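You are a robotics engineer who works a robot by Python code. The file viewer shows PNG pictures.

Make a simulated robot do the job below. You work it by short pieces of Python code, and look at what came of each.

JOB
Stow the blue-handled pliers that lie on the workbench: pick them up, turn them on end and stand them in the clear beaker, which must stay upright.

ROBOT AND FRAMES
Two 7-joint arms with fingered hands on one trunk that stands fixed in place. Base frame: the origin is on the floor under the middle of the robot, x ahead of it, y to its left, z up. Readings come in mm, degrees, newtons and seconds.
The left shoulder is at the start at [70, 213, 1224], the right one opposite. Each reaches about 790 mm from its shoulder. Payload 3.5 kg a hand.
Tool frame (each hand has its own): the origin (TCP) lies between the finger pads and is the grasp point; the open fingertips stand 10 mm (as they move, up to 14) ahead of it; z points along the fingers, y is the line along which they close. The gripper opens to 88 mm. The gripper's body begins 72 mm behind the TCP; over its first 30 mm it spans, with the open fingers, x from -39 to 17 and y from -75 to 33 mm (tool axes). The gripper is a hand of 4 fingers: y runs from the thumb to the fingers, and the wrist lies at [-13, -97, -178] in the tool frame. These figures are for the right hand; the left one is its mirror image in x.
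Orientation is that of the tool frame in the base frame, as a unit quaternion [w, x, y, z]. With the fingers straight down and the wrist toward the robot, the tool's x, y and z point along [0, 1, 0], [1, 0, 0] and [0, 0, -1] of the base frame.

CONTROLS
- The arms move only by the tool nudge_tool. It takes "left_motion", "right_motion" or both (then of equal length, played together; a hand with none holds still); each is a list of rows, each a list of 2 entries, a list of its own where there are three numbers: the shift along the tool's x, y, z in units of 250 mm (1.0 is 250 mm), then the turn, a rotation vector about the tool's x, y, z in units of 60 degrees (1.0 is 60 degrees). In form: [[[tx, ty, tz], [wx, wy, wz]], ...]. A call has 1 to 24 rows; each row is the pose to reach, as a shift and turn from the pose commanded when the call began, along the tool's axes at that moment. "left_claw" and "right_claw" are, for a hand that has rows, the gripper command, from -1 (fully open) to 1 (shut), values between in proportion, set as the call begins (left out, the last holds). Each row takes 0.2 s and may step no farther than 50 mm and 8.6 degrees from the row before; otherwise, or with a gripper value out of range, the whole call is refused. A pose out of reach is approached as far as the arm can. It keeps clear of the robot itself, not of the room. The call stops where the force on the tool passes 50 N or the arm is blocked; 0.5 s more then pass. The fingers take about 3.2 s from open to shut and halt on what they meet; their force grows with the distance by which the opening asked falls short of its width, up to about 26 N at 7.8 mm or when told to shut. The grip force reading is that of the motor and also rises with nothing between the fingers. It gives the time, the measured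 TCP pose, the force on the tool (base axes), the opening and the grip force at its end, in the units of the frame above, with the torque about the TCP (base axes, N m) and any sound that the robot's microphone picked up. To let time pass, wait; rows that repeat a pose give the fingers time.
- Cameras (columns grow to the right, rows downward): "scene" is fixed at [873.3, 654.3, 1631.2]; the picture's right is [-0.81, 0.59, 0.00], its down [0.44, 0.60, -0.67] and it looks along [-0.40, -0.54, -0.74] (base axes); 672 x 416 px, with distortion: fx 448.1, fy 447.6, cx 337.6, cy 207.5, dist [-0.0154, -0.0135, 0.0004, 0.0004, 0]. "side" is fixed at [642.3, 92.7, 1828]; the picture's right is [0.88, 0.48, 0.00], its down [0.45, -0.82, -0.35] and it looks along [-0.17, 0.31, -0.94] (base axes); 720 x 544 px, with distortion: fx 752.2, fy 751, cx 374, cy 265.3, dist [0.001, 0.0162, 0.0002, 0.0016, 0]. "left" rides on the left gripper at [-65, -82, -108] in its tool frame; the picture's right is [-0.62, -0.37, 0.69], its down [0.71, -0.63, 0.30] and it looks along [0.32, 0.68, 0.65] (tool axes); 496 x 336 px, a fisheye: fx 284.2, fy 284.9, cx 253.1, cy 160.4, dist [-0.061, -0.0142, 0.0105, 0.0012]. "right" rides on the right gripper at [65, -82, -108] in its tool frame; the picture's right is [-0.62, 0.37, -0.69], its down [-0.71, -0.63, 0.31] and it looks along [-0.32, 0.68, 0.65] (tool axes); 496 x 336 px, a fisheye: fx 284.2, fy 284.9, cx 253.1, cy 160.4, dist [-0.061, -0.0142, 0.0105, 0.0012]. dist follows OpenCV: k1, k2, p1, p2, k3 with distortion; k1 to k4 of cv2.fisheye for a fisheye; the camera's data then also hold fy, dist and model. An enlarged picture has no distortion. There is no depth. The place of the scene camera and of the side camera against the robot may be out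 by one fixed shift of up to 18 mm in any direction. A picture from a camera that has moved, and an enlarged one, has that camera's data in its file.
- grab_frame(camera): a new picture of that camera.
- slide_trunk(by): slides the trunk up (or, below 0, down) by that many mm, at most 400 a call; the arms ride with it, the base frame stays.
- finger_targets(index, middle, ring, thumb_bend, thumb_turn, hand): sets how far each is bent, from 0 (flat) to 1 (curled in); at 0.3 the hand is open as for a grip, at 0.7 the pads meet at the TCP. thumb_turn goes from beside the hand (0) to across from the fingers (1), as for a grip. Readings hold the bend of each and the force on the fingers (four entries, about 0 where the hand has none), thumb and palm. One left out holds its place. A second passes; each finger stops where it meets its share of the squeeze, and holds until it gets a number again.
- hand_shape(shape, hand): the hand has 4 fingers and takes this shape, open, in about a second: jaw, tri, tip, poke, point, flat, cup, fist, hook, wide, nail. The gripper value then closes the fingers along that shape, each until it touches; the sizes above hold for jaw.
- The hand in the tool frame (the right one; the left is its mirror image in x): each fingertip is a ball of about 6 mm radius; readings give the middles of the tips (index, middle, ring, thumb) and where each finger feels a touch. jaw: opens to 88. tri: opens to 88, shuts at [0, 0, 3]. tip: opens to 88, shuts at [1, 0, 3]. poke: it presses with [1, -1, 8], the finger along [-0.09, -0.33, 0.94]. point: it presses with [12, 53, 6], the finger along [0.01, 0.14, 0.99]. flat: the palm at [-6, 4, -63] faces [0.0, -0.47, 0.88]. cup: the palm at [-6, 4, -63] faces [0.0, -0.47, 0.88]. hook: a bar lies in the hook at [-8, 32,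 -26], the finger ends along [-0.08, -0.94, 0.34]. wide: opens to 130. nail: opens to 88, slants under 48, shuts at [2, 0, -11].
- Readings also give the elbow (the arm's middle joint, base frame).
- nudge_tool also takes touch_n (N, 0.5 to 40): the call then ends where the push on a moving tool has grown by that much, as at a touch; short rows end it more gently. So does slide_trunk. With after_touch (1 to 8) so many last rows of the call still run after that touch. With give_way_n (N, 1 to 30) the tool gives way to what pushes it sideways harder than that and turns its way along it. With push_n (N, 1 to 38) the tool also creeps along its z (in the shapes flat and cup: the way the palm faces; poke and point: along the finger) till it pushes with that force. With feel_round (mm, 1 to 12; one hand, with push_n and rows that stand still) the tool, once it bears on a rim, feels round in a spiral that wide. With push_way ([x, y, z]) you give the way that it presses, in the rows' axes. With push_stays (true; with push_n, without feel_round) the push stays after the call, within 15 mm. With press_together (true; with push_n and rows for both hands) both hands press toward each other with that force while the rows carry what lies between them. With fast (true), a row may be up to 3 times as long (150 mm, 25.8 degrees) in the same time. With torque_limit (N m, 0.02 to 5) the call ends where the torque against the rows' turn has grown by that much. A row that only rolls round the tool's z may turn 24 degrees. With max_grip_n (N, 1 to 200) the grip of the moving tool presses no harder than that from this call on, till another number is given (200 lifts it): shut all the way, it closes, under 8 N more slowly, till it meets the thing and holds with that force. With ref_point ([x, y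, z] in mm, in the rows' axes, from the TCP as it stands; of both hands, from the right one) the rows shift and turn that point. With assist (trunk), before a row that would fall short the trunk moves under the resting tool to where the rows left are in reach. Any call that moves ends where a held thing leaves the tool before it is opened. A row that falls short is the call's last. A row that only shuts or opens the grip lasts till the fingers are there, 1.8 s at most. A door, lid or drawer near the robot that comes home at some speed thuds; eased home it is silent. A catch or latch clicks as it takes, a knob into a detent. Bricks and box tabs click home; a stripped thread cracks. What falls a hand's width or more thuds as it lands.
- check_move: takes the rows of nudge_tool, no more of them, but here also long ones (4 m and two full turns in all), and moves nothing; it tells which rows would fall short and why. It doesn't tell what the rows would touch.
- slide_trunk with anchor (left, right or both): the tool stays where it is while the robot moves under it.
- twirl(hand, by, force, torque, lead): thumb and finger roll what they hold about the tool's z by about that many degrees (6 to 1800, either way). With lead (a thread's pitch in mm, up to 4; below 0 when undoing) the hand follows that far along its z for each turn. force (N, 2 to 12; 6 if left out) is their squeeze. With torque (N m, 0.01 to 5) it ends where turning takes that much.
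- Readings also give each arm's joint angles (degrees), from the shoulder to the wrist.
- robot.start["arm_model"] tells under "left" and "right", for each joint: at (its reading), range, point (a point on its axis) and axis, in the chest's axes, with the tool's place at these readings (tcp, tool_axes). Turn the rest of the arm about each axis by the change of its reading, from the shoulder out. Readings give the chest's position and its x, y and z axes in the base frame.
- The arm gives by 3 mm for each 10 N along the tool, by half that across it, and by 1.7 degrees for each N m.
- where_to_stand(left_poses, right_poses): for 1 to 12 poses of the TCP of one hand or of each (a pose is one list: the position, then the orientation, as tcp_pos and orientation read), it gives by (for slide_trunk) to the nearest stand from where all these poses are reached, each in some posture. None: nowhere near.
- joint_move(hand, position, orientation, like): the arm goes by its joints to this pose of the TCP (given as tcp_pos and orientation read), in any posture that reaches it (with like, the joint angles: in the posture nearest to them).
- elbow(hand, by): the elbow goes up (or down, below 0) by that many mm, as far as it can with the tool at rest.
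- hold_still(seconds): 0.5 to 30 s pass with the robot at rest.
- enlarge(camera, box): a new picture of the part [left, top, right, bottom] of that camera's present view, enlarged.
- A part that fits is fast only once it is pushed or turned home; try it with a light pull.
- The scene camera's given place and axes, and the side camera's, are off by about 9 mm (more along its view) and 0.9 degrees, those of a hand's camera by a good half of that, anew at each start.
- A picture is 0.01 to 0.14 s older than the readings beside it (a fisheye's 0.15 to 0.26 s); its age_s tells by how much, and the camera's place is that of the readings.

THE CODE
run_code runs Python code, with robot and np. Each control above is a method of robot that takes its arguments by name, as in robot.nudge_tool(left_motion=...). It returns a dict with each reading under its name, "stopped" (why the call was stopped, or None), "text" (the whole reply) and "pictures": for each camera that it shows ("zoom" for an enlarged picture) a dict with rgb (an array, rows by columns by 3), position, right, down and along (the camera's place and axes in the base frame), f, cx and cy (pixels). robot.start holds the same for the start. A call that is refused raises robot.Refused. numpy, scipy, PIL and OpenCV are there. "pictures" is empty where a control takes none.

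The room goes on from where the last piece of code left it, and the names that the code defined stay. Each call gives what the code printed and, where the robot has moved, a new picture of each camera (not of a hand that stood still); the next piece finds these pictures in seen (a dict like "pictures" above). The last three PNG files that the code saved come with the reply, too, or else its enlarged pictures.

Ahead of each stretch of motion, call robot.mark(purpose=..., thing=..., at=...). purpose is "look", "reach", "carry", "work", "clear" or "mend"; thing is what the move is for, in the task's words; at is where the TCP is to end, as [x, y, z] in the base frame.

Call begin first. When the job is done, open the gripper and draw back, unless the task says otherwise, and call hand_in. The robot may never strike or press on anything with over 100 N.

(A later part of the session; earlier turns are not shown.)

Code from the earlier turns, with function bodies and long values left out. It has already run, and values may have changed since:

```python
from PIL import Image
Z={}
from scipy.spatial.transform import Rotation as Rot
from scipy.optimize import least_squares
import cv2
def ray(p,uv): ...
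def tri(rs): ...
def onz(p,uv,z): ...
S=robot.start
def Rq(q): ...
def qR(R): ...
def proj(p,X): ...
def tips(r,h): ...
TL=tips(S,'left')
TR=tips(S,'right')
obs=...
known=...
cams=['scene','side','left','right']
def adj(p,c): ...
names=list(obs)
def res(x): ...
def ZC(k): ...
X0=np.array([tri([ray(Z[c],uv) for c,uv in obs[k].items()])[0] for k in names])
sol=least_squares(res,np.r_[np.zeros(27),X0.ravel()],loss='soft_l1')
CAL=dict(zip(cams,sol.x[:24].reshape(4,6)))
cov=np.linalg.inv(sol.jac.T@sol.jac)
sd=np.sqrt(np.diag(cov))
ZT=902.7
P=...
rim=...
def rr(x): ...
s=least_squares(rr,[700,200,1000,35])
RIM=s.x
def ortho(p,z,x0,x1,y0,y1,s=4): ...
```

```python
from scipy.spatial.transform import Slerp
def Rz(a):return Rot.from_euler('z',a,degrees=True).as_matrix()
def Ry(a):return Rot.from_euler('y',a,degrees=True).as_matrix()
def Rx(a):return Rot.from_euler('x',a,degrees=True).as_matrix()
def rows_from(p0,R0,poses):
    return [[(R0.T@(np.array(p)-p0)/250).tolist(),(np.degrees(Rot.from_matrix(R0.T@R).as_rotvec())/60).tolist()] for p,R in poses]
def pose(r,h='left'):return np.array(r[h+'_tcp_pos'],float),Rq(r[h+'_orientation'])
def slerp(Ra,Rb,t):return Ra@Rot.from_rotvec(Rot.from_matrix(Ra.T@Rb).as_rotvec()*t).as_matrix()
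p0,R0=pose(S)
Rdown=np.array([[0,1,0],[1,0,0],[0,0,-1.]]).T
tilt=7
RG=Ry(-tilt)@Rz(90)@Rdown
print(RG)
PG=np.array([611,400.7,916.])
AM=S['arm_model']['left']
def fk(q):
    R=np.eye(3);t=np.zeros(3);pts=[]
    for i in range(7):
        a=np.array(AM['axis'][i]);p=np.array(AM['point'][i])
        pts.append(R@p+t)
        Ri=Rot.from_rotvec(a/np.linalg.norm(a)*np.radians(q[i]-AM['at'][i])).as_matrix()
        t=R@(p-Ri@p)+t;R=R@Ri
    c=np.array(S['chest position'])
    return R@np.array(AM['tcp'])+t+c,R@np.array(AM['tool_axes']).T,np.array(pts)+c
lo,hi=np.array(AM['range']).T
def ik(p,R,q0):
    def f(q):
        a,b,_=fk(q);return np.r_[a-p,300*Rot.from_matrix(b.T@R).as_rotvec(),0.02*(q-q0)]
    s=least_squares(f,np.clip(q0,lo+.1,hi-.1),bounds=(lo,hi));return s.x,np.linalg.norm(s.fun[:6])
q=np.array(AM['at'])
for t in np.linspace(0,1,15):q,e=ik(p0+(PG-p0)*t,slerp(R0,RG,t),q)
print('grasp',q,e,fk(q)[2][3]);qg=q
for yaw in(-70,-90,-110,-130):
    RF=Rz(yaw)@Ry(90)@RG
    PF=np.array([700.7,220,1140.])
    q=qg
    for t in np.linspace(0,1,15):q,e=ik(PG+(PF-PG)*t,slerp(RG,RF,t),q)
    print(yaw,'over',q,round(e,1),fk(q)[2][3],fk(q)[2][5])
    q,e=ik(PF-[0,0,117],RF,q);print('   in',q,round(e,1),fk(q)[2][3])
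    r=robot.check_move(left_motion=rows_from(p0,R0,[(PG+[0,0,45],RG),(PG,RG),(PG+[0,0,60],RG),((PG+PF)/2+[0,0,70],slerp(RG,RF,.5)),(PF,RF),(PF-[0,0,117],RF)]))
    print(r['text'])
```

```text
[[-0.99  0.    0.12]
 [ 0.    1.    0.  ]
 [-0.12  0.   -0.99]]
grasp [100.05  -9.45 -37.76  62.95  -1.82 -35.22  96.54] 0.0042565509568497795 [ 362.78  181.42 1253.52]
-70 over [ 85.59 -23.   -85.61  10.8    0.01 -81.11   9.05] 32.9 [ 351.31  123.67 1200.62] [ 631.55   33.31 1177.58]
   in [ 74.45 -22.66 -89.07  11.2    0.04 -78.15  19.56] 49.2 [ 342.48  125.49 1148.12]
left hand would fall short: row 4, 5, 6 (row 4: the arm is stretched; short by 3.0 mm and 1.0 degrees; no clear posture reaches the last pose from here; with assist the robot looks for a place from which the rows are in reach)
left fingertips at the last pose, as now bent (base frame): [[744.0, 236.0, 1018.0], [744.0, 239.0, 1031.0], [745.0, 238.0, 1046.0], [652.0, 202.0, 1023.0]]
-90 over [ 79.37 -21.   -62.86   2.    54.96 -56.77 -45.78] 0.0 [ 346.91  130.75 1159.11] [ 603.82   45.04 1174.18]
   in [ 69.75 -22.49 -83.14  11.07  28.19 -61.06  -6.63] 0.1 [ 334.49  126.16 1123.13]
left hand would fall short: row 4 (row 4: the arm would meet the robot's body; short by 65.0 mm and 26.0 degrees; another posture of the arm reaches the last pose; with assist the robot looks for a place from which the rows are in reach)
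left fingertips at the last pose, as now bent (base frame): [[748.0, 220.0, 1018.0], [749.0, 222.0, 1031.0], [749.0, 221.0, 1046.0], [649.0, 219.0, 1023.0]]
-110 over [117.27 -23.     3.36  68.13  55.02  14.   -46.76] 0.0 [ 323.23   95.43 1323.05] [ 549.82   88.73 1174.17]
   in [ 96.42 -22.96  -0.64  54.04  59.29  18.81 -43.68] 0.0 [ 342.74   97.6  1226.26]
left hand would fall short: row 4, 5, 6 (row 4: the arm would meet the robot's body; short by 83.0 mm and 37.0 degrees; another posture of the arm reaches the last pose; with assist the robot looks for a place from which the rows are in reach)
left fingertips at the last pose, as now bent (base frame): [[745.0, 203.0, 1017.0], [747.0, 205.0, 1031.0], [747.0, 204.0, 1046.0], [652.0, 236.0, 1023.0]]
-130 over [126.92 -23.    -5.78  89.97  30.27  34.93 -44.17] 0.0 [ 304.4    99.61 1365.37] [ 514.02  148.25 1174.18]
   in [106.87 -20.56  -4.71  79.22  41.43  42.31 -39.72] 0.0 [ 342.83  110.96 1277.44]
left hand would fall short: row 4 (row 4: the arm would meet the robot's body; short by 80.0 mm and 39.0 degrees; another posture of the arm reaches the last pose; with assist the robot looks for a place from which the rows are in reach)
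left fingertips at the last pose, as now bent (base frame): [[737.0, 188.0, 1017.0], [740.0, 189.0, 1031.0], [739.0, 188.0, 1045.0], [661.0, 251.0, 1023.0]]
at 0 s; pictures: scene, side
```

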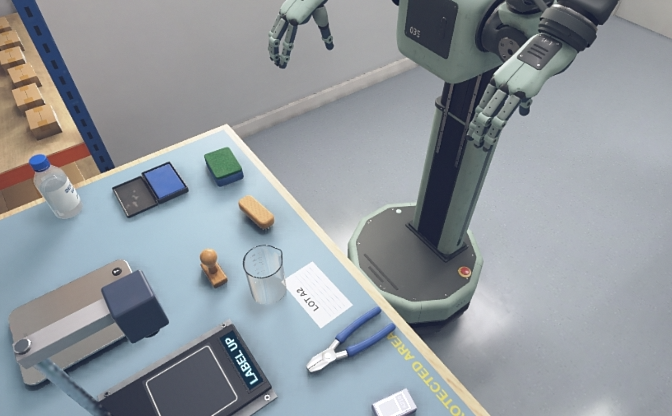

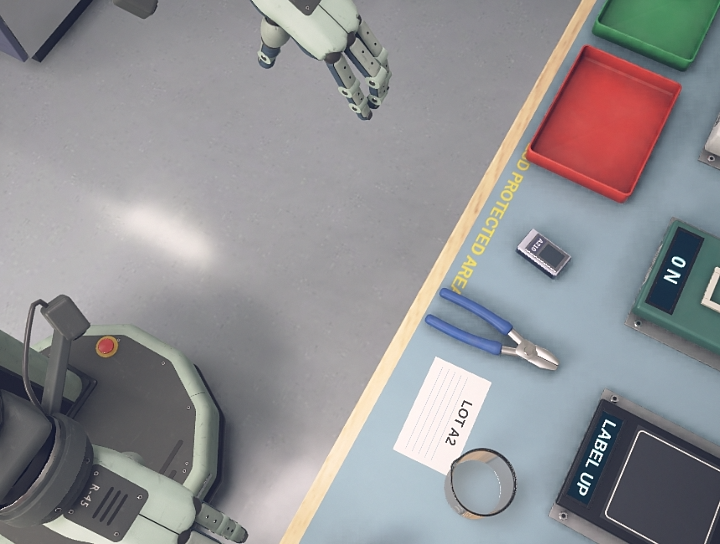

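```python
TIP=RG.T@(np.array([729,400.7,909.5])-PG);END=RG.T@(np.array([555.5,400.7,909.5])-PG)
WR=np.array([13,-97,-178.])
def carry(yaw,n=22,PA=PG+[0,0,70],RA=RG,PF=None,RF=None):
    if RF is None:RF=Rz(yaw)@Ry(90)@RG
    if PF is None:PF=np.array([700.7,220,996.5+28])-RF@TIP
    out=[]
    for t in np.linspace(0,1,n+1)[1:]:
        R=slerp(RA,RF,t)
        p=PA+(PF-PA)*np.array([t**1.5,t**2.2,1-(1-t)**1.8])
        out.append((p,R))
    return out
for yaw in(-130,-140,-150,-165):
    path=carry(yaw);q=qg
    print('yaw',yaw,np.degrees(np.linalg.norm(Rot.from_matrix(RG.T@path[-1][1]).as_rotvec())))
    for i,(p,R) in enumerate(path):
        q,e=ik(p,R,q)
        if i%3==0 and yaw==-150:print(i,p.round(),'tip',(p+R@TIP).round(),'wr',(p+R@WR).round(),'cam',(p+R@[-65,-82,-108]).round(),q.round(),round(e))
    PF,RF=path[-1]
    r=robot.check_move(left_motion=rows_from(p0,R0,[(PG+[0,0,45],RG),(PG,RG),(PG+[0,0,70],RG)]+path[1::2]+[(PF-[0,0,120],RF),(PF-[0,0,120]-RF[:,2]*70,RF)]))
    print(r['text'])
```

```text
yaw -130 145.2245633302811
left hand would fall short: row 7 (row 7: the arm would meet the robot's body; short by 21.0 mm and 13.0 degrees; another posture of the arm reaches the last pose; with assist the robot looks for a place from which the rows are in reach)
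left fingertips at the last pose, as now bent (base frame): [[688.0, 130.0, 1025.0], [691.0, 131.0, 1039.0], [690.0, 130.0, 1053.0], [612.0, 193.0, 1031.0]]
yaw -140 152.0091092822171
left hand would fall short: row 7 (row 7: the arm would meet the robot's body; short by 22.0 mm and 13.0 degrees; another posture of the arm reaches the last pose; with assist the robot looks for a place from which the rows are in reach)
left fingertips at the last pose, as now bent (base frame): [[673.0, 133.0, 1025.0], [676.0, 134.0, 1039.0], [675.0, 133.0, 1053.0], [609.0, 209.0, 1031.0]]
yaw -150 158.9094188210009
0 [612. 400. 999.] tip [729. 391. 989.] wr [ 572.  292. 1166.] cam [ 658.  305. 1105.] [109. -15. -42.  71.  -4. -36.  90.] 0
3 [ 618.  396. 1033.] tip [ 728.  361. 1010.] wr [ 556.  260. 1171.] cam [ 640.  267. 1107.] [111. -23. -42.  78.   8. -26.  72.] 0
6 [ 626.  386. 1064.] tip [ 722.  332. 1021.] wr [ 536.  238. 1170.] cam [ 616.  240. 1101.] [116. -23. -28.  84.  29. -11.  50.] 0
9 [ 637.  368. 1090.] tip [ 713.  306. 1025.] wr [ 514.  225. 1164.] cam [ 590.  225. 1090.] [119. -23. -21.  90.  39.   7.  34.] 0
12 [ 649.  343. 1111.] tip [ 704.  283. 1026.] wr [ 495.  220. 1160.] cam [ 566.  221. 1081.] [121. -23. -17.  95.  42.  25.  20.] 0
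15 [ 663.  309. 1127.] tip [ 697.  263. 1024.] wr [ 484.  220. 1160.] cam [ 550.  225. 1077.] [124. -23. -16.  99.  38.  41.   2.] 0
18 [ 678.  267. 1138.] tip [ 695.  243. 1024.] wr [ 483.  220. 1166.] cam [ 545.  230. 1080.] [127. -23. -18. 101.  19.  52. -26.] 0
21 [ 695.  217. 1142.] tip [ 701.  220. 1024.] wr [ 495.  213. 1177.] cam [ 554.  230. 1091.] [128. -23. -25.  98. -13.  53. -63.] 0
left hand would fall short: row 6 (row 6: the arm would meet the robot's body; short by 5.0 mm and 3.0 degrees; another posture of the arm reaches the last pose; with assist the robot looks for a place from which the rows are in reach)
left fingertips at the last pose, as now bent (base frame): [[659.0, 139.0, 1025.0], [662.0, 139.0, 1039.0], [660.0, 138.0, 1053.0], [609.0, 224.0, 1031.0]]
yaw -165 169.40858886518978
left hand would fall short: row 6, 13 (row 6: the arm would meet the robot's body; short by 5.0 mm and 3.0 degrees; another posture of the arm reaches the last pose; with assist the robot looks for a place from which the rows are in reach)
left fingertips at the last pose, as now bent (base frame): [[639.0, 152.0, 1025.0], [642.0, 151.0, 1039.0], [641.0, 151.0, 1053.0], [614.0, 247.0, 1031.0]]
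at 0 s; pictures: scene, side
```

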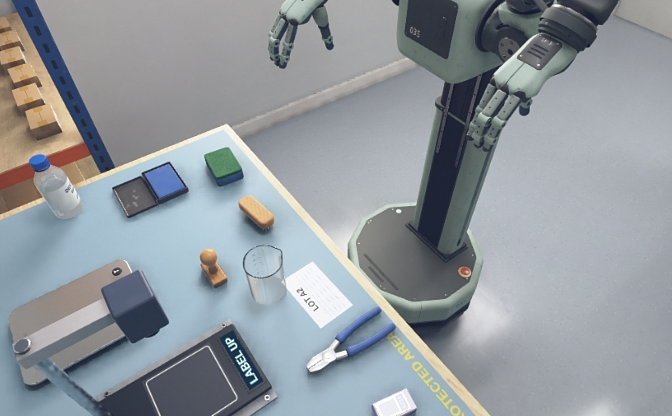

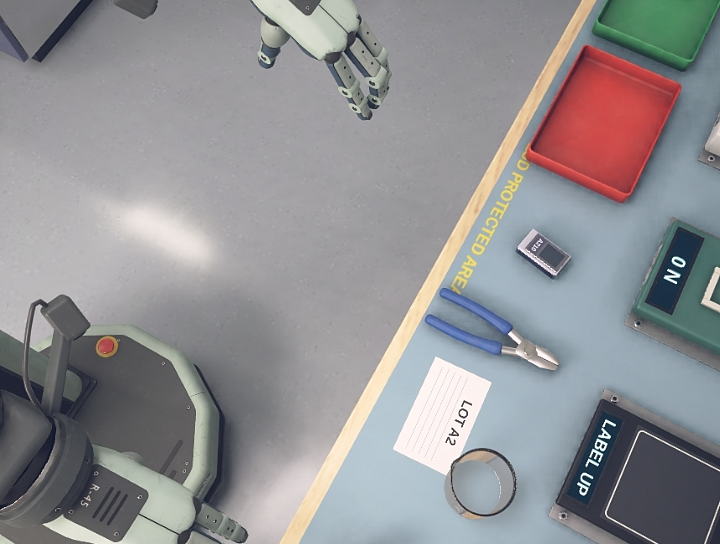

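```python
def carry(yaw,n=22,PA=PG+[0,0,60],RA=RG,PF=None,RF=None,bulge=45):
    if RF is None:RF=Rz(yaw)@Ry(90)@RG
    if PF is None:PF=np.array([700.7,220,996.5+28])-RF@TIP
    out=[]
    for t in np.linspace(0,1,n+1)[1:]:
        R=slerp(RA,RF,t)
        p=PA+(PF-PA)*np.array([t**1.1,t**2.4,1-(1-t)**1.6])+np.array([0,bulge*np.sin(np.pi*t),0])
        out.append((p,R))
    return out
for yaw in(-135,-145,-155):
    path=carry(yaw);q=qg
    print('yaw',yaw)
    for i,(p,R) in enumerate(path):
        q,e=ik(p,R,q)
        if i%3==0 and yaw==-145:print(i,p.round(),'tip',(p+R@TIP).round(),'wr',(p+R@WR).round(),'cam',(p+R@[-65,-82,-108]).round(),q.round(),round(e))
    PF,RF=path[-1]
    r=robot.check_move(left_motion=rows_from(p0,R0,[(PG+[0,0,45],RG),(PG,RG),(PG+[0,0,60],RG)]+path[1::2]+[(PF-[0,0,60],RF),(PF-[0,0,120],RF),(PF-[0,0,120]-RF[:,2]*70,RF)]))
    print(r['text'])
```

```text
yaw -135
left hand would fall short: row 10 (row 10: the arm would meet the robot's body; short by 14.0 mm and 7.0 degrees; another posture of the arm reaches the last pose; with assist the robot looks for a place from which the rows are in reach)
left fingertips at the last pose, as now bent (base frame): [[681.0, 131.0, 1025.0], [683.0, 132.0, 1039.0], [682.0, 131.0, 1053.0], [610.0, 201.0, 1031.0]]
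yaw -145
0 [614. 407. 988.] tip [731. 398. 978.] wr [ 575.  299. 1155.] cam [ 661.  311. 1094.] [108. -14. -42.  69.  -4. -36.  90.] 0
3 [ 624.  422. 1022.] tip [734. 388. 997.] wr [ 566.  286. 1161.] cam [ 649.  294. 1096.] [105. -21. -52.  73.  -1. -27.  78.] 0
6 [ 635.  427. 1052.] tip [ 731.  375. 1008.] wr [ 550.  277. 1161.] cam [ 629.  281. 1091.] [107. -23. -45.  79.  15. -14.  56.] 0
9 [ 646.  417. 1079.] tip [ 724.  357. 1013.] wr [ 531.  270. 1158.] cam [ 605.  273. 1082.] [111. -23. -37.  84.  27.   3.  38.] 0
12 [ 658.  392. 1103.] tip [ 714.  334. 1016.] wr [ 512.  261. 1156.] cam [ 581.  266. 1075.] [115. -23. -30.  90.  33.  21.  22.] 0
15 [ 670.  349. 1122.] tip [ 705.  304. 1018.] wr [ 498.  247. 1158.] cam [ 562.  256. 1074.] [119. -23. -25.  95.  33.  36.   3.] 0
18 [ 683.  290. 1136.] tip [ 700.  266. 1021.] wr [ 492.  227. 1165.] cam [ 552.  242. 1079.] [125. -23. -20.  98.  22.  48. -23.] 0
21 [ 695.  216. 1142.] tip [ 701.  220. 1024.] wr [ 496.  195. 1177.] cam [ 554.  217. 1091.] [129. -23. -18.  98.   1.  50. -56.] 0
left hand would fall short: row 14 (row 14: the arm would meet the robot's body; short by 52.0 mm and 14.0 degrees; another posture of the arm reaches the last pose; with assist the robot looks for a place from which the rows are in reach)
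left fingertips at the last pose, as now bent (base frame): [[666.0, 135.0, 1025.0], [668.0, 136.0, 1039.0], [667.0, 135.0, 1053.0], [609.0, 216.0, 1031.0]]
yaw -155
left hand would fall short: row 13 (row 13: the arm would meet the robot's body; short by 34.0 mm and 12.0 degrees; another posture of the arm reaches the last pose; with assist the robot looks for a place from which the rows are in reach)
left fingertips at the last pose, as now bent (base frame): [[652.0, 142.0, 1025.0], [655.0, 143.0, 1039.0], [654.0, 142.0, 1053.0], [610.0, 232.0, 1031.0]]
at 0 s; pictures: scene, side
```

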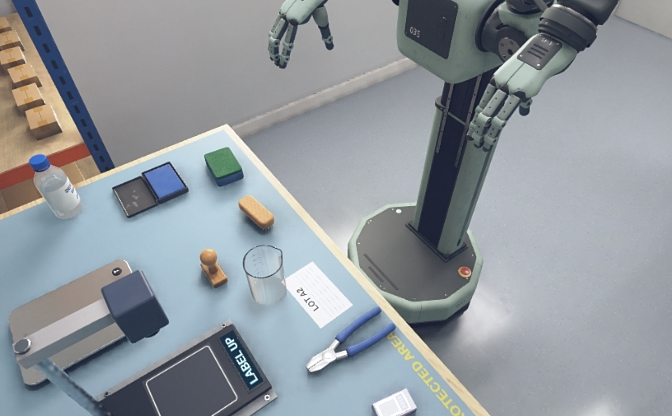

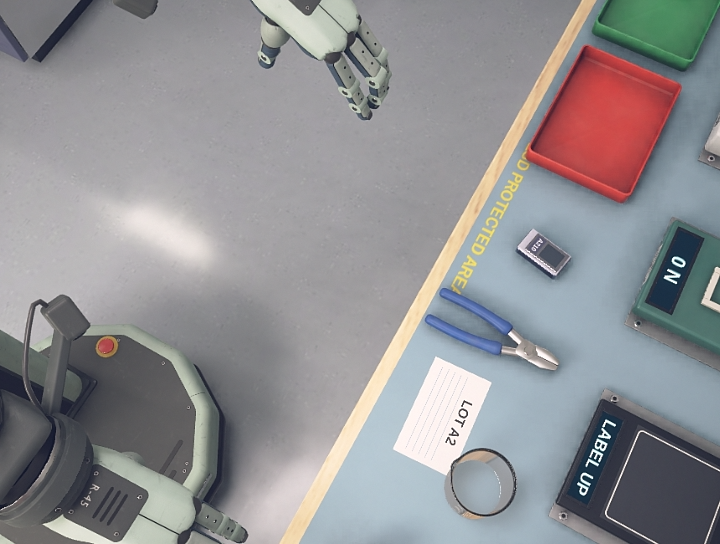

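```python
pr0,Rr0=pose(S,'right')
for yaw,bulge in[(-145,0),(-145,45),(-155,20),(-165,30),(-175,30)]:
    path=carry(yaw,bulge=bulge);PF,RF=path[-1]
    L=[(PG+[0,0,45],RG),(PG,RG),(PG+[0,0,60],RG)]+path[1::2]+[(PF-[0,0,60],RF),(PF-[0,0,120],RF),(PF-[0,0,120]-RF[:,2]*70,RF)]
    r=robot.check_move(left_motion=rows_from(p0,R0,L))
    print(yaw,bulge,'alone:',r['text'].split('\n')[0][:150])
    r=robot.check_move(left_motion=rows_from(p0,R0,L),right_motion=rows_from(pr0,Rr0,[(pr0+[0,-200,0],Rr0)]*len(L)))
    print(yaw,bulge,'right aside:',[l[:150] for l in r['text'].split('\n') if 'fingertips' not in l])
# self-motion at key poses
for name,(p,R) in {'grasp':(PG,RG),'mid':carry(-150,bulge=20)[10],'over':carry(-150)[-1]}.items():
    print(name)
    for j2 in(-20,-10,0,10,20,30):
        best=None
        for q0 in([100,j2,-60,80,0,0,30],[70,j2,-100,80,-30,0,60],[130,j2,-50,100,-40,40,-60]):
            def f(q):
                a,b,_=fk(q);return np.r_[a-p,300*Rot.from_matrix(b.T@R).as_rotvec(),5*(q[1]-j2)]
            s=least_squares(f,q0,bounds=(lo,hi))
            if s.cost<1:print('  ',s.x.round(),fk(s.x)[2][3].round())
```

```text
-145 0 alone: left hand would fall short: row 7 (row 7: the arm would meet the robot's body; short by 21.0 mm and 13.0 degrees; another posture of the arm reaches t
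-145 0 right aside: ["left hand would fall short: row 7 (row 7: the arm would meet the robot's body; short by 21.0 mm and 13.0 degrees; another posture of the arm reaches t"]
-145 45 alone: left hand would fall short: row 14 (row 14: the arm would meet the robot's body; short by 52.0 mm and 14.0 degrees; another posture of the arm reaches
-145 45 right aside: ["left hand would fall short: row 14 (row 14: the arm would meet the robot's body; short by 52.0 mm and 14.0 degrees; another posture of the arm reaches"]
-155 20 alone: left hand would fall short: row 13 (row 13: the arm would meet the robot's body; short by 39.0 mm and 15.0 degrees; another posture of the arm reaches
-155 20 right aside: ["left hand would fall short: row 13 (row 13: the arm would meet the robot's body; short by 39.0 mm and 15.0 degrees; another posture of the arm reaches"]
-165 30 alone: left hand would fall short: row 12 (row 12: the arm would meet the robot's body; short by 17.0 mm and 7.0 degrees; another posture of the arm reaches 
-165 30 right aside: ["left hand would fall short: row 12 (row 12: the arm would meet the robot's body; short by 17.0 mm and 7.0 degrees; another posture of the arm reaches "]
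-175 30 alone: left hand would fall short: row 12 (row 12: the arm would meet the robot's body; short by 23.0 mm and 10.0 degrees; another posture of the arm reaches
-175 30 right aside: ["left hand would fall short: row 12 (row 12: the arm would meet the robot's body; short by 23.0 mm and 10.0 degrees; another posture of the arm reaches"]
grasp
   [100. -10. -40.  63.  -4. -35.  98.] [ 363.  179. 1252.]
   [100. -10. -40.  63.  -4. -35.  98.] [ 363.  179. 1252.]
   [100. -10. -40.  63.  -4. -35.  98.] [ 363.  179. 1252.]
   [103.  -0. -13.  60.  29. -32.  72.] [ 363.  219. 1265.]
   [103.   0. -13.  60.  29. -32.  72.] [ 363.  219. 1265.]
   [103.   0. -13.  60.  29. -32.  72.] [ 363.  219. 1265.]
   [100.  10.  14.  50.  56. -21.  48.] [ 362.  257. 1248.]
   [100.  10.  14.  50.  56. -21.  48.] [ 362.  257. 1248.]
   [87. 20. 70. 30. 79. 21. 15.] [ 355.  288. 1200.]
   [87. 20. 70. 30. 79. 21. 15.] [ 355.  288. 1200.]
mid
   [117. -20. -22.  88.  38.  15.  28.] [ 332.  122. 1327.]
   [117. -20. -22.  88.  38.  15.  28.] [ 332.  122. 1327.]
   [120. -10.  -8.  86.  48.  21.  19.] [ 336.  165. 1345.]
   [120. -10.  -8.  86.  48.  21.  19.] [ 336.  165. 1345.]
   [121.  -0.   5.  85.  57.  28.   9.] [ 338.  210. 1350.]
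   [121.  -0.   5.  85.  57.  28.   9.] [ 338.  210. 1350.]
   [119.  10.  19.  83.  64.  37.  -0.] [ 337.  254. 1344.]
   [119.  10.  19.  83.  64.  37.  -0.] [ 337.  254. 1344.]
   [116.  20.  34.  81.  70.  47. -10.] [ 334.  298. 1326.]
   [116.  20.  34.  81.  70.  47. -10.] [ 334.  298. 1326.]
   [108.  30.  54.  80.  75.  60. -23.] [ 328.  340. 1292.]
   [108.  30.  54.  80.  75.  60. -23.] [ 328.  340. 1292.]
over
   [129. -20. -22.  98. -14.  53. -68.] [ 304.  121. 1380.]
   [129. -20. -22.  98. -14.  53. -68.] [ 304.  121. 1380.]
   [131. -10. -12.  98. -15.  51. -82.] [ 306.  167. 1397.]
   [131. -10. -12.  98. -15.  51. -82.] [ 306.  167. 1397.]
   [132.   0.  -3.  98. -15.  49. -96.] [ 307.  214. 1402.]
   [132.  -0.  -3.  98. -15.  49. -96.] [ 307.  214. 1402.]
   [ 132.   10.    6.   98.  -15.   48. -109.] [ 306.  261. 1396.]
   [ 132.   10.    6.   98.  -15.   48. -109.] [ 306.  261. 1396.]
   [ 129.   20.   16.   98.  -13.   46. -121.] [ 304.  306. 1380.]
   [ 129.   20.   16.   98.  -13.   46. -121.] [ 304.  306. 1380.]
   [ 124.   30.   28.   98.  -11.   45. -135.] [ 300.  348. 1351.]
   [ 124.   30.   28.   98.  -11.   45. -135.] [ 300.  348. 1351.]
at 0 s; pictures: scene, side
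```

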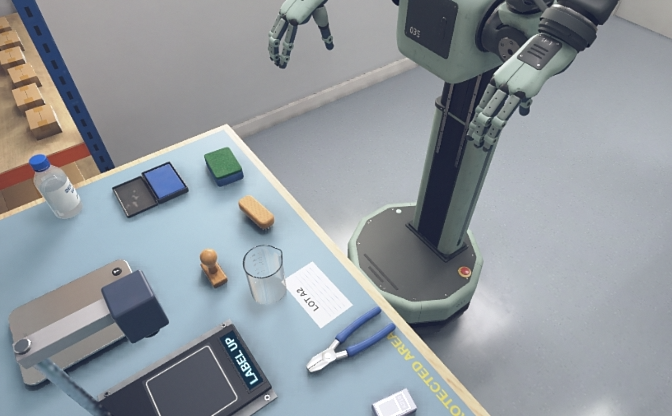

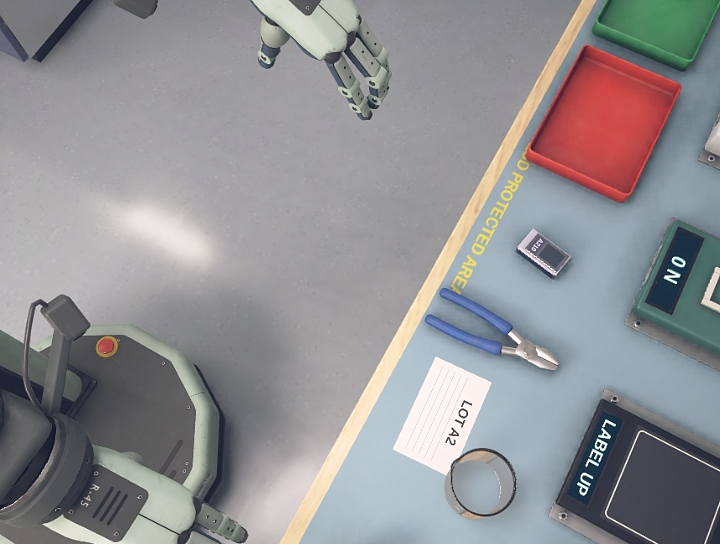

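```python
def ikj2(p,R,j2,q0):
    def f(q):
        a,b,_=fk(q);return np.r_[a-p,300*Rot.from_matrix(b.T@R).as_rotvec(),5*(q[1]-j2)]
    s=least_squares(f,q0,bounds=(lo,hi));return s.x
def jpath(PA,RA,qa,PF,RF,qf,n):
    out=[]
    a0,b0,_=fk(qa)
    for t in np.linspace(0,1,n+1)[1:]:
        a,b,_=fk(qa+(qf-qa)*t)
        b=Rot.from_matrix(b).as_matrix()
        out.append((a+(PA-a0)*(1-t),b))
    out[-1]=(PF,RF)
    return out
PA=PG+[0,0,60]
qa=ikj2(PA,RG,-10,qg)
for yaw,j2 in[(-135,0),(-150,0),(-135,15),(-150,15),(-160,5)]:
    PF,RF=carry(yaw)[-1]
    qf=ikj2(PF,RF,j2,[130,j2,0,98,0,50,-90])
    path=jpath(PA,RG,qa,PF,RF,qf,18)
    tot=sum(np.degrees(np.linalg.norm(Rot.from_matrix(a[1].T@b[1]).as_rotvec())) for a,b in zip([(PA,RG)]+path,path))
    L=[(PG+[0,0,45],RG),(PG,RG),(PA,RG)]+path+[(PF-[0,0,60],RF),(PF-[0,0,120],RF),(PF-[0,0,120]-RF[:,2]*70,RF)]
    r=robot.check_move(left_motion=rows_from(p0,R0,L))
    print(yaw,j2,qf.round(),round(tot),r['text'].split('\n')[0][:150])
    print('   tips',[(p+R@TIP).round().tolist() for p,R in path[2::3]])
```

```text
-135 0 [129.   0.  16.  94.  28.  48. -75.] 164 every row is in reach
   tips [[734.0, 320.0, 953.0], [717.0, 256.0, 944.0], [695.0, 216.0, 938.0], [682.0, 203.0, 941.0], [686.0, 209.0, 966.0], [701.0, 220.0, 1024.0]]
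-150 0 [132.   0.  -3.  98. -15.  49. -96.] 183 every row is in reach
   tips [[722.0, 307.0, 949.0], [689.0, 236.0, 942.0], [657.0, 201.0, 939.0], [649.0, 194.0, 943.0], [669.0, 204.0, 967.0], [701.0, 220.0, 1024.0]]
-135 15 [125.  15.  31.  94.  28.  53. -96.] 171 every row is in reach
   tips [[723.0, 313.0, 931.0], [698.0, 241.0, 912.0], [672.0, 198.0, 903.0], [664.0, 185.0, 909.0], [678.0, 195.0, 944.0], [701.0, 220.0, 1024.0]]
-150 15 [ 131.   15.   10.   98.  -14.   47. -115.] 190 every row is in reach
   tips [[710.0, 305.0, 933.0], [668.0, 232.0, 920.0], [633.0, 195.0, 917.0], [630.0, 187.0, 922.0], [661.0, 198.0, 952.0], [701.0, 220.0, 1024.0]]
-160 5 [ 130.    5.  -11.   95.  -41.   44. -114.] 199 every row is in reach
   tips [[710.0, 298.0, 938.0], [662.0, 224.0, 931.0], [621.0, 193.0, 930.0], [618.0, 190.0, 935.0], [652.0, 201.0, 961.0], [701.0, 220.0, 1024.0]]
at 0 s; pictures: scene, side
```

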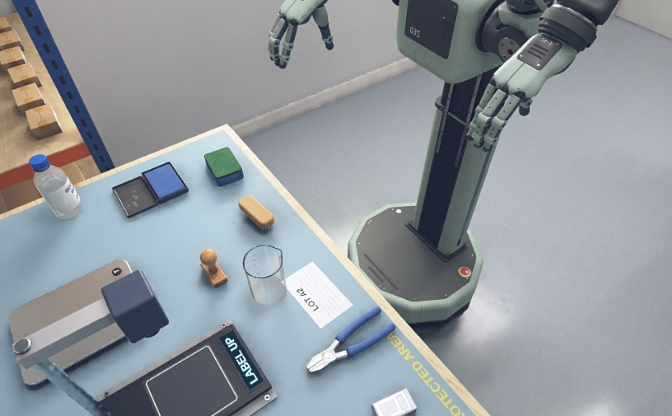

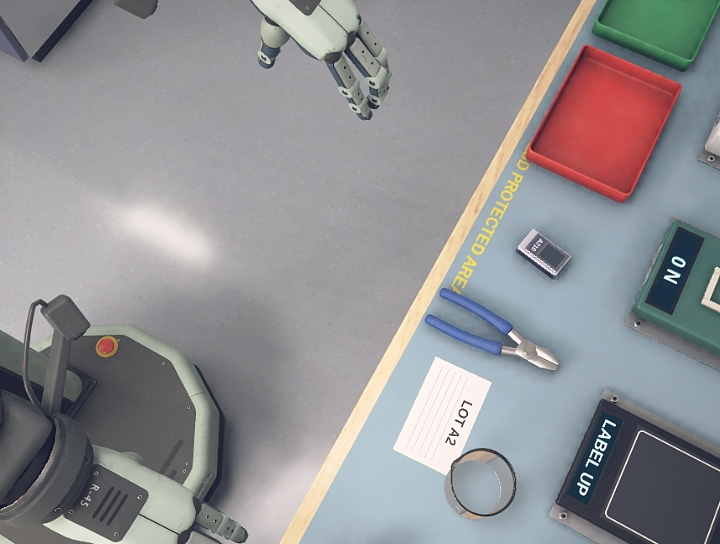

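```python
def carry2(PA,RA,qa,RF,j2,n,TIP,tipF=np.array([700.7,220,1022.]),py=1.5,back=25):
    PF=tipF-RF@TIP
    qf=ikj2(PF,RF,j2,[130,j2,0,98,0,50,-90])
    jp=jpath(PA,RA,qa,PF,RF,qf,n)
    tA=PA+RA@TIP;out=[]
    for t,(p,R) in zip(np.linspace(0,1,n+1)[1:],jp):
        tp=tA+(tipF-tA)*np.array([t,t**py,1-(1-t)**2])+np.array([-back*np.sin(np.pi*t),0,0])
        out.append((tp-R@TIP,R))
    return out
for yaw,j2 in[(-135,0),(-145,0),(-150,0),(-135,15),(-145,15),(-155,10)]:
    RF=Rz(yaw)@Ry(90)@RG
    path=carry2(PA,RG,qa,RF,j2,18,TIP);PF=path[-1][0]
    L=[(PG+[0,0,45],RG),(PG,RG),(PA,RG)]+path+[(PF-[0,0,60],RF),(PF-[0,0,120],RF),(PF-[0,0,120]-RF[:,2]*70,RF)]
    r=robot.check_move(left_motion=rows_from(p0,R0,L))
    print(yaw,j2,r['text'].split('\n')[0][:150])
    print('   tcp',[(p).round().tolist() for p,R in path[2::3]])
```

```text
-135 0 every row is in reach
   tcp [[607.0, 440.0, 1001.0], [626.0, 455.0, 1028.0], [657.0, 438.0, 1061.0], [686.0, 387.0, 1098.0], [700.0, 309.0, 1129.0], [696.0, 215.0, 1140.0]]
-145 0 every row is in reach
   tcp [[611.0, 447.0, 1004.0], [638.0, 464.0, 1029.0], [677.0, 442.0, 1060.0], [705.0, 387.0, 1097.0], [711.0, 307.0, 1129.0], [695.0, 216.0, 1140.0]]
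-150 0 every row is in reach
   tcp [[614.0, 451.0, 1005.0], [647.0, 468.0, 1029.0], [689.0, 444.0, 1059.0], [716.0, 385.0, 1096.0], [717.0, 305.0, 1129.0], [695.0, 217.0, 1140.0]]
-135 15 left hand would fall short: row 18 (row 18: the arm would meet the robot's body; short by 7.0 mm and 2.0 degrees; another posture of the arm reaches t
   tcp [[609.0, 445.0, 1003.0], [634.0, 461.0, 1026.0], [670.0, 443.0, 1057.0], [698.0, 390.0, 1095.0], [706.0, 310.0, 1128.0], [696.0, 215.0, 1140.0]]
-145 15 left hand would fall short: row 20 (row 20: the arm would meet the robot's body; short by 30.0 mm and 9.0 degrees; another posture of the arm reaches 
   tcp [[613.0, 450.0, 1006.0], [646.0, 468.0, 1027.0], [688.0, 446.0, 1055.0], [716.0, 388.0, 1093.0], [716.0, 307.0, 1128.0], [695.0, 216.0, 1140.0]]
-155 10 every row is in reach
   tcp [[617.0, 455.0, 1008.0], [658.0, 473.0, 1028.0], [705.0, 445.0, 1054.0], [732.0, 382.0, 1092.0], [724.0, 302.0, 1128.0], [695.0, 217.0, 1140.0]]
at 0 s; pictures: scene, side
```

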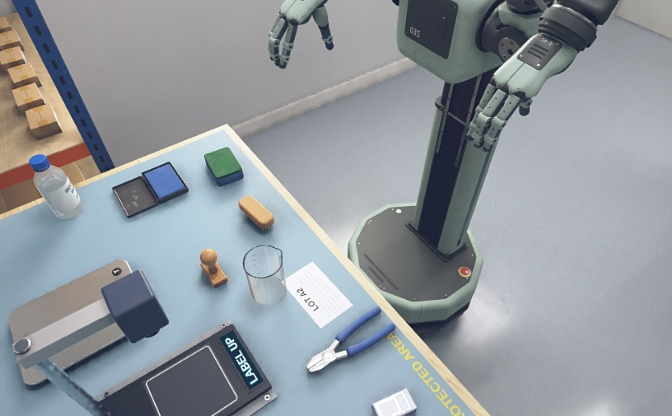

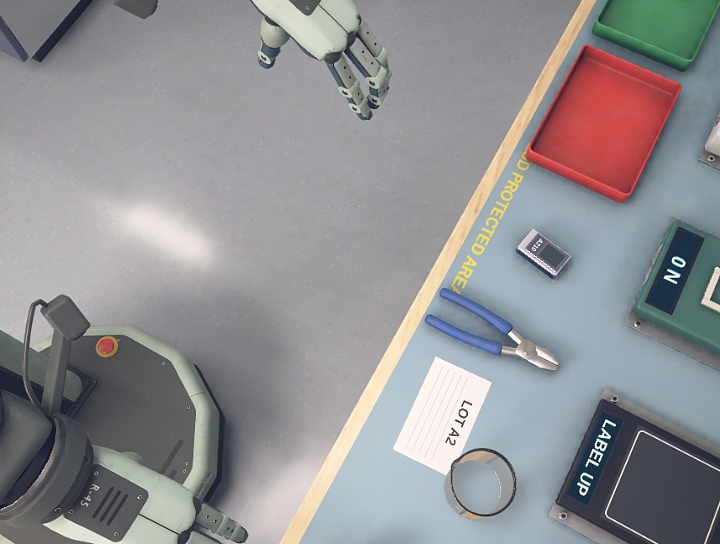

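```python
def steps(p,R,path):
    d=[];a=[]
    for p2,R2 in path:
        d.append(np.linalg.norm(p2-p));a.append(np.degrees(np.linalg.norm(Rot.from_matrix(R.T@R2).as_rotvec())));p,R=p2,R2
    return round(max(d),1),round(max(a),1)
def claw(mm):return 1-2*mm/88
def ease(n,k=0.6):
    t=np.linspace(0,1,n+1)[1:];return (1-k)*t+k*(3*t*t-2*t**3)
PRE=np.array([611,400.7,938.])
C1=PRE+[-10,0,130]
path=[((1-t)**2*p0+2*t*(1-t)*C1+t*t*PRE,slerp(R0,RG,min(1,t/0.92))) for t in ease(17)]
print(steps(p0,R0,path))
rows=rows_from(p0,R0,path)
c=robot.check_move(left_motion=rows);print(c['text'])
if c['text'].startswith('every'):
    robot.mark(purpose='reach',thing='blue-handled pliers',at=PG.tolist())
    r=robot.nudge_tool(left_motion=rows,left_claw=claw(72))
    CMD=path[-1];print(r['text']);print(tips(r,'left'))
```

```text
(np.float64(33.3), np.float64(7.5))
every row is in reach
left fingertips at the last pose, as now bent (base frame): [[615.0, 448.0, 937.0], [601.0, 449.0, 934.0], [587.0, 449.0, 936.0], [610.0, 349.0, 937.0]]
time: 4.5
left_tcp_pos: [608.9, 400.4, 938.8]
left_orientation: [0.059, 0.001, 0.998, 0.002]
left_ft_force: [0.1, -0.1, 0.0]
left_torque: [0.01, 0.02, 0.01]
left_opening: 72.7
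left_grasp_force: 0.0
left_shape: jaw
left_bend: [0.37, 0.37, 0.37, 0.37, 0.98]
left_finger forces: [0.0, 0.0, 0.0, 0.0, 0.0, 0.0]
left_fingertips: [[-5.1, 42.5, 4.5], [9.3, 41.7, 2.4], [22.6, 43.2, 0.3], [-1.1, -42.8, 1.9]]
left_joint angles: [107.0, -7.9, -28.4, 68.3, 9.6, -34.1, 86.7]
left_elbow: [358.9, 183.2, 1283.6]
right_tcp_pos: [491.5, 60.2, 1253.6]
right_orientation: [0.0, 0.706, 0.708, -0.002]
right_ft_force: [0.2, 0.3, -0.7]
right_torque: [0.02, 0.02, -0.05]
right_opening: 87.6
right_grasp_force: 0.0
right_shape: jaw
right_bend: [0.3, 0.3, 0.3, 0.3, 0.97]
right_finger forces: [0.1, 0.1, 0.0, 0.0, 0.0, 0.0]
right_fingertips: [[4.8, 49.2, 1.6], [-9.0, 50.2, 2.7], [-23.5, 50.1, 0.6], [0.5, -50.5, 1.1]]
right_joint angles: [149.3, -6.6, 66.5, 79.3, 68.3, -26.4, -3.7]
right_elbow: [227.8, -149.9, 1466.7]
left joints allow a turn about the tool's z of: [130.0, -40.0]
trunk travel left (down, up): [-787.0, 53.0]
chest position: [4.6, 1.5, 1224.2]
chest axes: [[1.0, 0.0, -0.0036], [0.0, 1.0, -0.001], [0.0036, 0.001, 1.0]]
[[614.57 442.91 935.11]
 [600.02 442.13 935.49]
 [586.57 443.65 936.02]
 [610.14 357.61 936.87]]
at 5 s; pictures: scene, left, side
```

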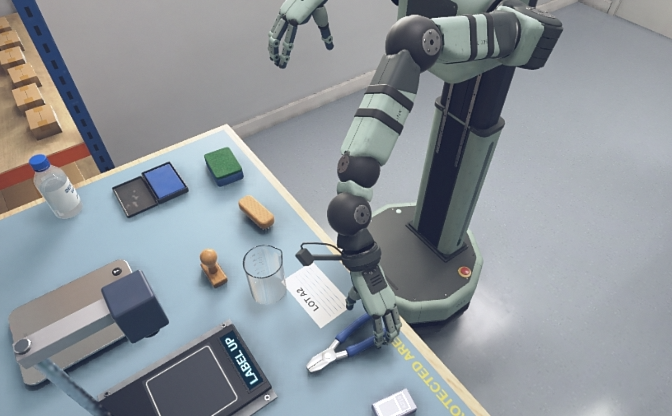

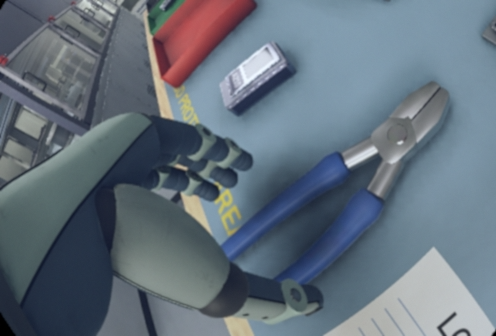

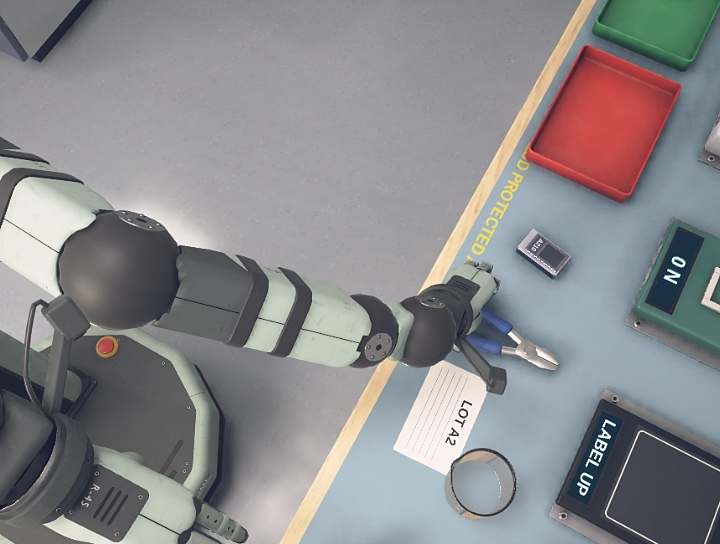

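```python
def adjL(p,r):
    # hand-camera calibration carried in the tool frame
    _,R=pose(r);M=R@R0.T
    return adj(p,np.r_[M@CAL['left'][:3],M@CAL['left'][3:]])
def draw(p,pts,name,rad=3):
    im=np.ascontiguousarray(p['rgb']).copy()
    for u,v in proj(p,pts):
        if abs(u)<5000 and abs(v)<5000:cv2.circle(im,(int(round(u)),int(round(v))),rad,(255,0,0),1)
    Image.fromarray(im).save(name)
a=robot.enlarge(camera='scene',box=[300,280,420,380]);Z['scene_pre']=a['pictures']['zoom']
b=robot.enlarge(camera='left',box=[200,70,470,330]);Z['left_pre']=b['pictures']['zoom']
print(b['text'])
rpre=b if 'left_tcp_pos' in b else r
pts=np.vstack([tips(rpre,'left'),[688.3,400.4,917.1],[665.4,345.9,902.7],[727.6,400.7,917]])
draw(ZC('scene_pre'),pts,'a.png');draw(adjL(Z['left_pre'],rpre),pts,'b.png')
```

```text
1.12 times; it has an f, cx and cy of its own
at 5 s; pictures: a.png, b.png
```

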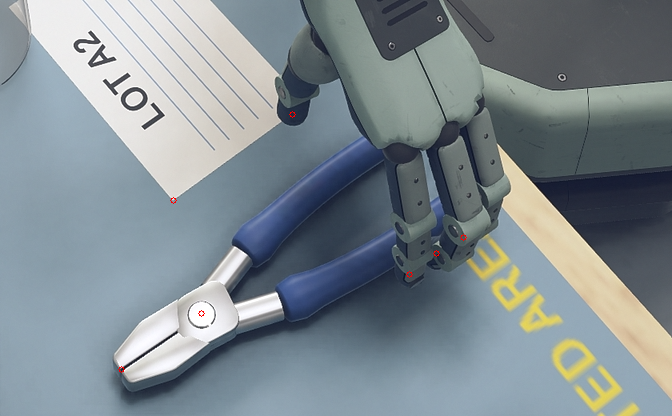

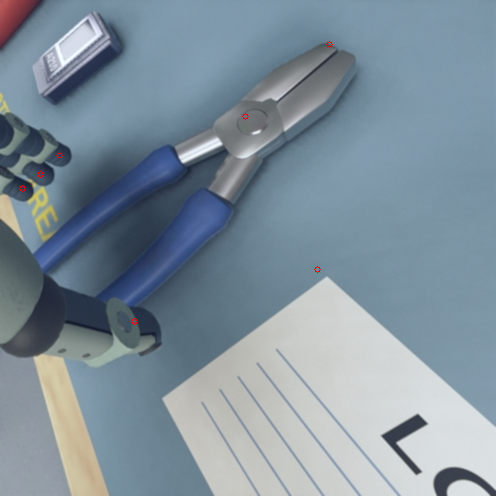

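```python
pl0=S['pictures']['left']
def camR(p):return np.stack([p['right'],p['down'],p['along']],1)
CT_R=R0.T@camR(pl0);CT_p=R0.T@(pl0['position']-p0)
def tcp_from_cam(p):
    R=Rot.from_matrix(camR(p)@CT_R.T).as_matrix();return p['position']-R@CT_p,R
pp,Rp=tcp_from_cam(Z['left_pre']);print(pp,qR(Rp),CT_p)
TP=pp+np.array(r['left_fingertips'])@Rp.T
obs['piv']['left_pre']=(253.5,122);obs['B']['left_pre']=(327,277);obs['A']['left_pre']=(163,399)
obs['tip']={'side_pl':(604,411),'scene_pl':(163,327),'left_pre':(337,50)}
known+=[('scene_pre',(292,112),TP[3]),('scene_pre',(409,274),TP[0]),('left_pre',(60,155),TP[0]),('left_pre',(42,175),TP[1]),('left_pre',(21,190),TP[2])]
def adjk(k,C,p=None):
    c=C[k.split('_')[0]];p=Z[k] if p is None else p
    if k.startswith('left'):
        M=camR(p)@camR(pl0).T;c=np.r_[M@c[:3],M@c[3:]]
    return adj(p,c)
def ZC(k,p=None):return adjk(k,CAL,p)
names=list(obs)
X0=np.array([tri([ray(ZC(c),uv) for c,uv in obs[k].items()])[0] for k in names])
def res(x):
    C=dict(zip(cams,x[:24].reshape(4,6)));sh=x[24:27];X=dict(zip(names,x[27:].reshape(-1,3)))
    r=[];A={k:adjk(k,C) for k in Z}
    for k in names:
        for c,uv in obs[k].items():
            o,d=ray(A[c],uv)
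            r+=list(np.cross(X[k]-o,d)/(0.5 if c[0]=='s' or c=='left_pre' else 0.9))
    for c,uv,P in known:
        o,d=ray(A[c],uv)
        r+=list(np.cross(P-o,d)/1.3)
    for c in cams:
        if c[0]=='s': r+=list((C[c][:3]-sh)/8)+list(C[c][3:]/0.6)
        else: r+=list(C[c][:3]/5)+list(C[c][3:]/0.4)
    r+=list(sh/8)
    r+=[(X['A'][2]-X['B'][2])/.3,(X['A'][2]-X['C'][2])/.3,(X['A'][2]-X['mat'][2])/.7,(X['s1'][2]-X['s2'][2])/.3,(X['s1'][2]-X['s4'][2])/.3,(X['s3'][2]-X['s5'][2])/.3]
    return np.array(r)
sol=least_squares(res,np.r_[sol.x[:27],X0.ravel()],loss='soft_l1')
CAL=dict(zip(cams,sol.x[:24].reshape(4,6)))
print(sol.cost,CAL,sol.x[24:27])
cov=np.linalg.inv(sol.jac.T@sol.jac);sd=np.sqrt(np.diag(cov))
for i,k in enumerate(names):print(k,sol.x[27+3*i:30+3*i],sd[27+3*i:30+3*i],tri([ray(ZC(c),uv) for c,uv in obs[k].items()])[1])
for c,uv,P in known:
    o,d=ray(ZC(c),uv);print(c,round(np.linalg.norm(np.cross(P-o,d)),1),end='; ')
s=least_squares(rr,[700,200,1000,35]);print('rim',s.x,np.abs(s.fun).max());RIM=s.x
```

```text
[609.52 399.06 938.95] [0.06044022304788732, 0.0013622572686818146, 0.9981707735268726, 0.0004801768635264771] [ -65.59  -82.29 -107.81]
21.940667822989298 {'scene': array([-8.58, 16.32, 18.18,  0.09,  0.07,  0.45]), 'side': array([-9.72, 14.79,  5.76, -0.19,  0.23,  0.  ]), 'left': array([12.99,  3.66, -7.86, -0.04,  0.64,  0.03]), 'right': array([-4.87,  5.99,  8.53, -0.77, -0.26,  0.12])} [-6.48 11.87  7.01]
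A [589.73 339.81 900.77] [0.7  0.61 1.03] [0.4, 0.4, 0.3, 0.1, 0.3]
B [665.48 343.72 900.76] [0.68 0.6  1.05] [0.1, 0.4, 0.7, 0.2, 0.0]
C [596.13 212.7  900.83] [0.86 0.7  1.05] [0.6, 0.2, 0.1, 0.5]
piv [688.46 398.29 914.49] [0.66 0.65 1.19] [0.3, 0.4, 0.3, 0.3, 0.4]
s1 [806.48 396.67 906.29] [0.81 0.77 1.43] [0.6, 0.3, 0.6, 1.0]
s2 [806.38 239.7  906.31] [0.91 0.87 1.44] [0.7, 0.7, 0.7]
s3 [796.93 501.07 905.46] [1.11 1.09 2.02] [0.2, 0.6, 0.5]
s4 [1018.73  397.45  906.28] [2.25 1.38 1.46] [0.7, 0.7]
s5 [1037.51  501.39  905.46] [2.77 1.71 2.04] [0.3, 0.3]
mat [ 551.52 -283.58  900.83] [1.87 2.28 1.25] [0.0, 0.0]
ink [ 862.04 -119.73  908.04] [1.66 1.69 1.95] [0.0, 0.0]
knob [771.38 128.21 963.12] [0.99 1.01 1.54] [0.4, 1.0, 0.7]
tip [727.63 398.67 914.46] [0.7  0.67 1.16] [0.2, 0.1, 0.2]
scene_rh 0.6; scene_rh 0.7; scene_lh 1.7; scene_lh 0.8; scene_lh 0.4; scene_lh 0.2; side_lh 0.6; side_lh 0.9; side_lh 0.9; side_rh 0.2; left_f 0.5; left_f 0.8; left_f 0.7; left_t 1.1; right_f 0.1; right_f 1.1; right_f 1.1; right_f 0.9; scene_pre 0.5; scene_pre 0.2; left_pre 0.5; left_pre 0.4; left_pre 0.9; rim [700.72 218.16 995.34  34.94] 1.9405538452823308
at 5 s; pictures: none, as the robot has not moved
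```

```python
pc=np.array([609.3,399.7,938.8])
zs=[932,926,920,916,914,912.5,911.3,910.1,909,908,907]
path=[(np.array([609.3+1.7*min(1,(i+1)/3),399.7-1.2*min(1,(i+1)/3),z]),RG) for i,z in enumerate(zs)]
robot.mark(purpose='reach',thing='blue-handled pliers',at=[611,398.5,911])
r=robot.nudge_tool(left_motion=rows_from(pc,RG,path),touch_n=2.0)
def show(r):print('\n'.join(l for l in r['text'].split('\n') if not l.startswith(('right','chest','trunk'))));print(tips(r,'left'))
show(r)
```

```text
time: 6.9
left_tcp_pos: [610.4, 397.7, 910.7]
left_orientation: [0.059, 0.001, 0.998, 0.003]
left_ft_force: [0.6, 0.3, 0.4]
left_torque: [0.01, 0.0, -0.03]
left_opening: 72.8
left_grasp_force: 0.0
left_shape: jaw
left_bend: [0.37, 0.37, 0.37, 0.37, 0.98]
left_finger forces: [0.0, 0.7, 0.1, 0.0, 0.0, 0.0]
left_fingertips: [[-5.1, 42.5, 4.5], [9.3, 41.7, 2.4], [22.6, 43.2, 0.3], [-1.1, -42.8, 1.9]]
left_touch: [-, [13.0, 43.8, 10.8], -, -]
left_joint angles: [102.5, -7.0, -27.8, 64.3, 10.7, -33.8, 87.6]
left_elbow: [361.8, 191.3, 1260.6]
left joints allow a turn about the tool's z of: [130.0, -30.0]
stopped in row 9 (left hand): the force on the tool changed by as much as was asked; the commanded pose now lies on the row's line, as far along as the tool got
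[[616.06 440.21 907.09]
 [601.52 439.44 907.48]
 [588.06 440.95 908.  ]
 [611.65 354.91 908.68]]
at 7 s; pictures: scene, left, side
```

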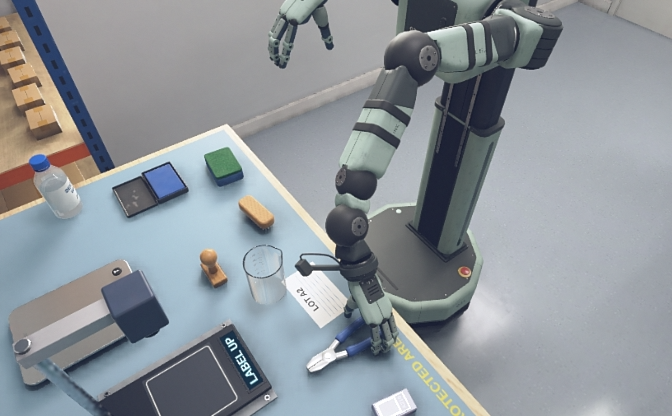

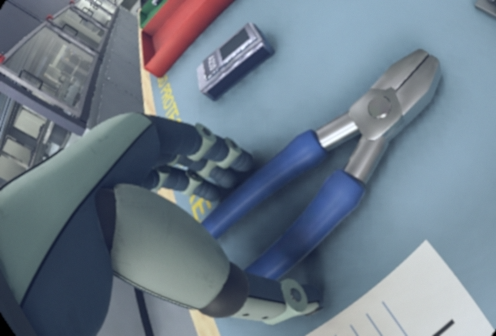

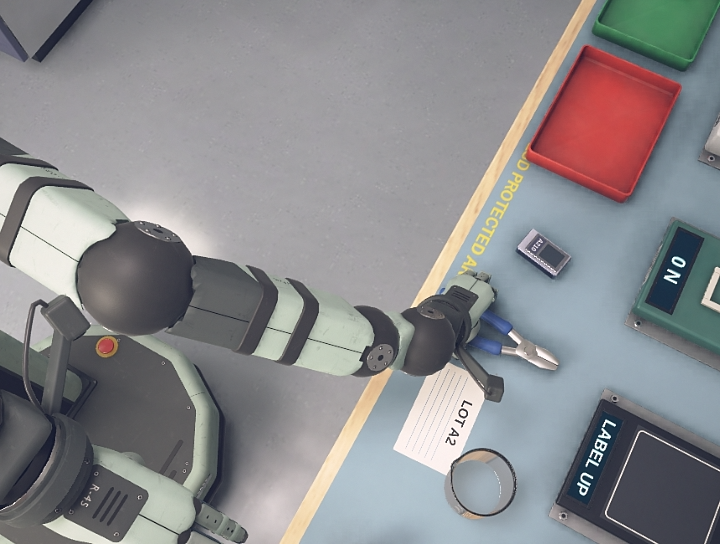

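```python
pc=np.array([610.6,398.1,910.7])
robot.mark(purpose='reach',thing='blue-handled pliers',at=[610.6,398.3,911.2])
r=robot.nudge_tool(left_motion=rows_from(pc,RG,[(pc+[0,0.2,0.5],RG)]*6),left_claw=claw(40))
pc=pc+[0,0.2,0.5]
show(r)
Z['left_g']=robot.enlarge(camera='left',box=[170,110,380,330])['pictures']['zoom']
Z['scene_g']=robot.enlarge(camera='scene',box=[300,290,420,380])['pictures']['zoom']
```

```text
time: 9.4
left_tcp_pos: [613.1, 397.9, 913.3]
left_orientation: [0.06, 0.001, 0.998, 0.002]
left_ft_force: [0.7, -0.4, 0.9]
left_mean force: [0.31, 0.11, 1.13]
left_torque: [-0.04, 0.01, -0.06]
left_opening: 45.3
left_grasp_force: 19.2
left_shape: jaw
left_bend: [0.49, 0.48, 0.48, 0.51, 1.0]
left_finger forces: [8.9, 6.1, 2.4, 0.1, 17.7, 0.1]
left_fingertips: [[-4.9, 28.9, 3.4], [9.8, 30.1, 2.1], [23.1, 29.8, 0.0], [0.3, -30.5, 3.3]]
left_touch: [[-4.2, 25.8, 4.7], [10.6, 26.6, 3.3], [24.5, 25.7, 1.0], [-0.2, -27.0, 2.7]]
left_joint angles: [102.6, -6.9, -27.8, 64.2, 10.6, -33.9, 87.5]
left_elbow: [362.6, 190.2, 1262.8]
left joints allow a turn about the tool's z of: [130.0, -30.0]
[[618.42 426.8  910.63]
 [603.68 428.03 910.16]
 [590.22 427.75 910.66]
 [613.14 367.41 909.86]]
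at 9 s; pictures: scene, left, side, 066_zoom.png, 067_zoom.png
```

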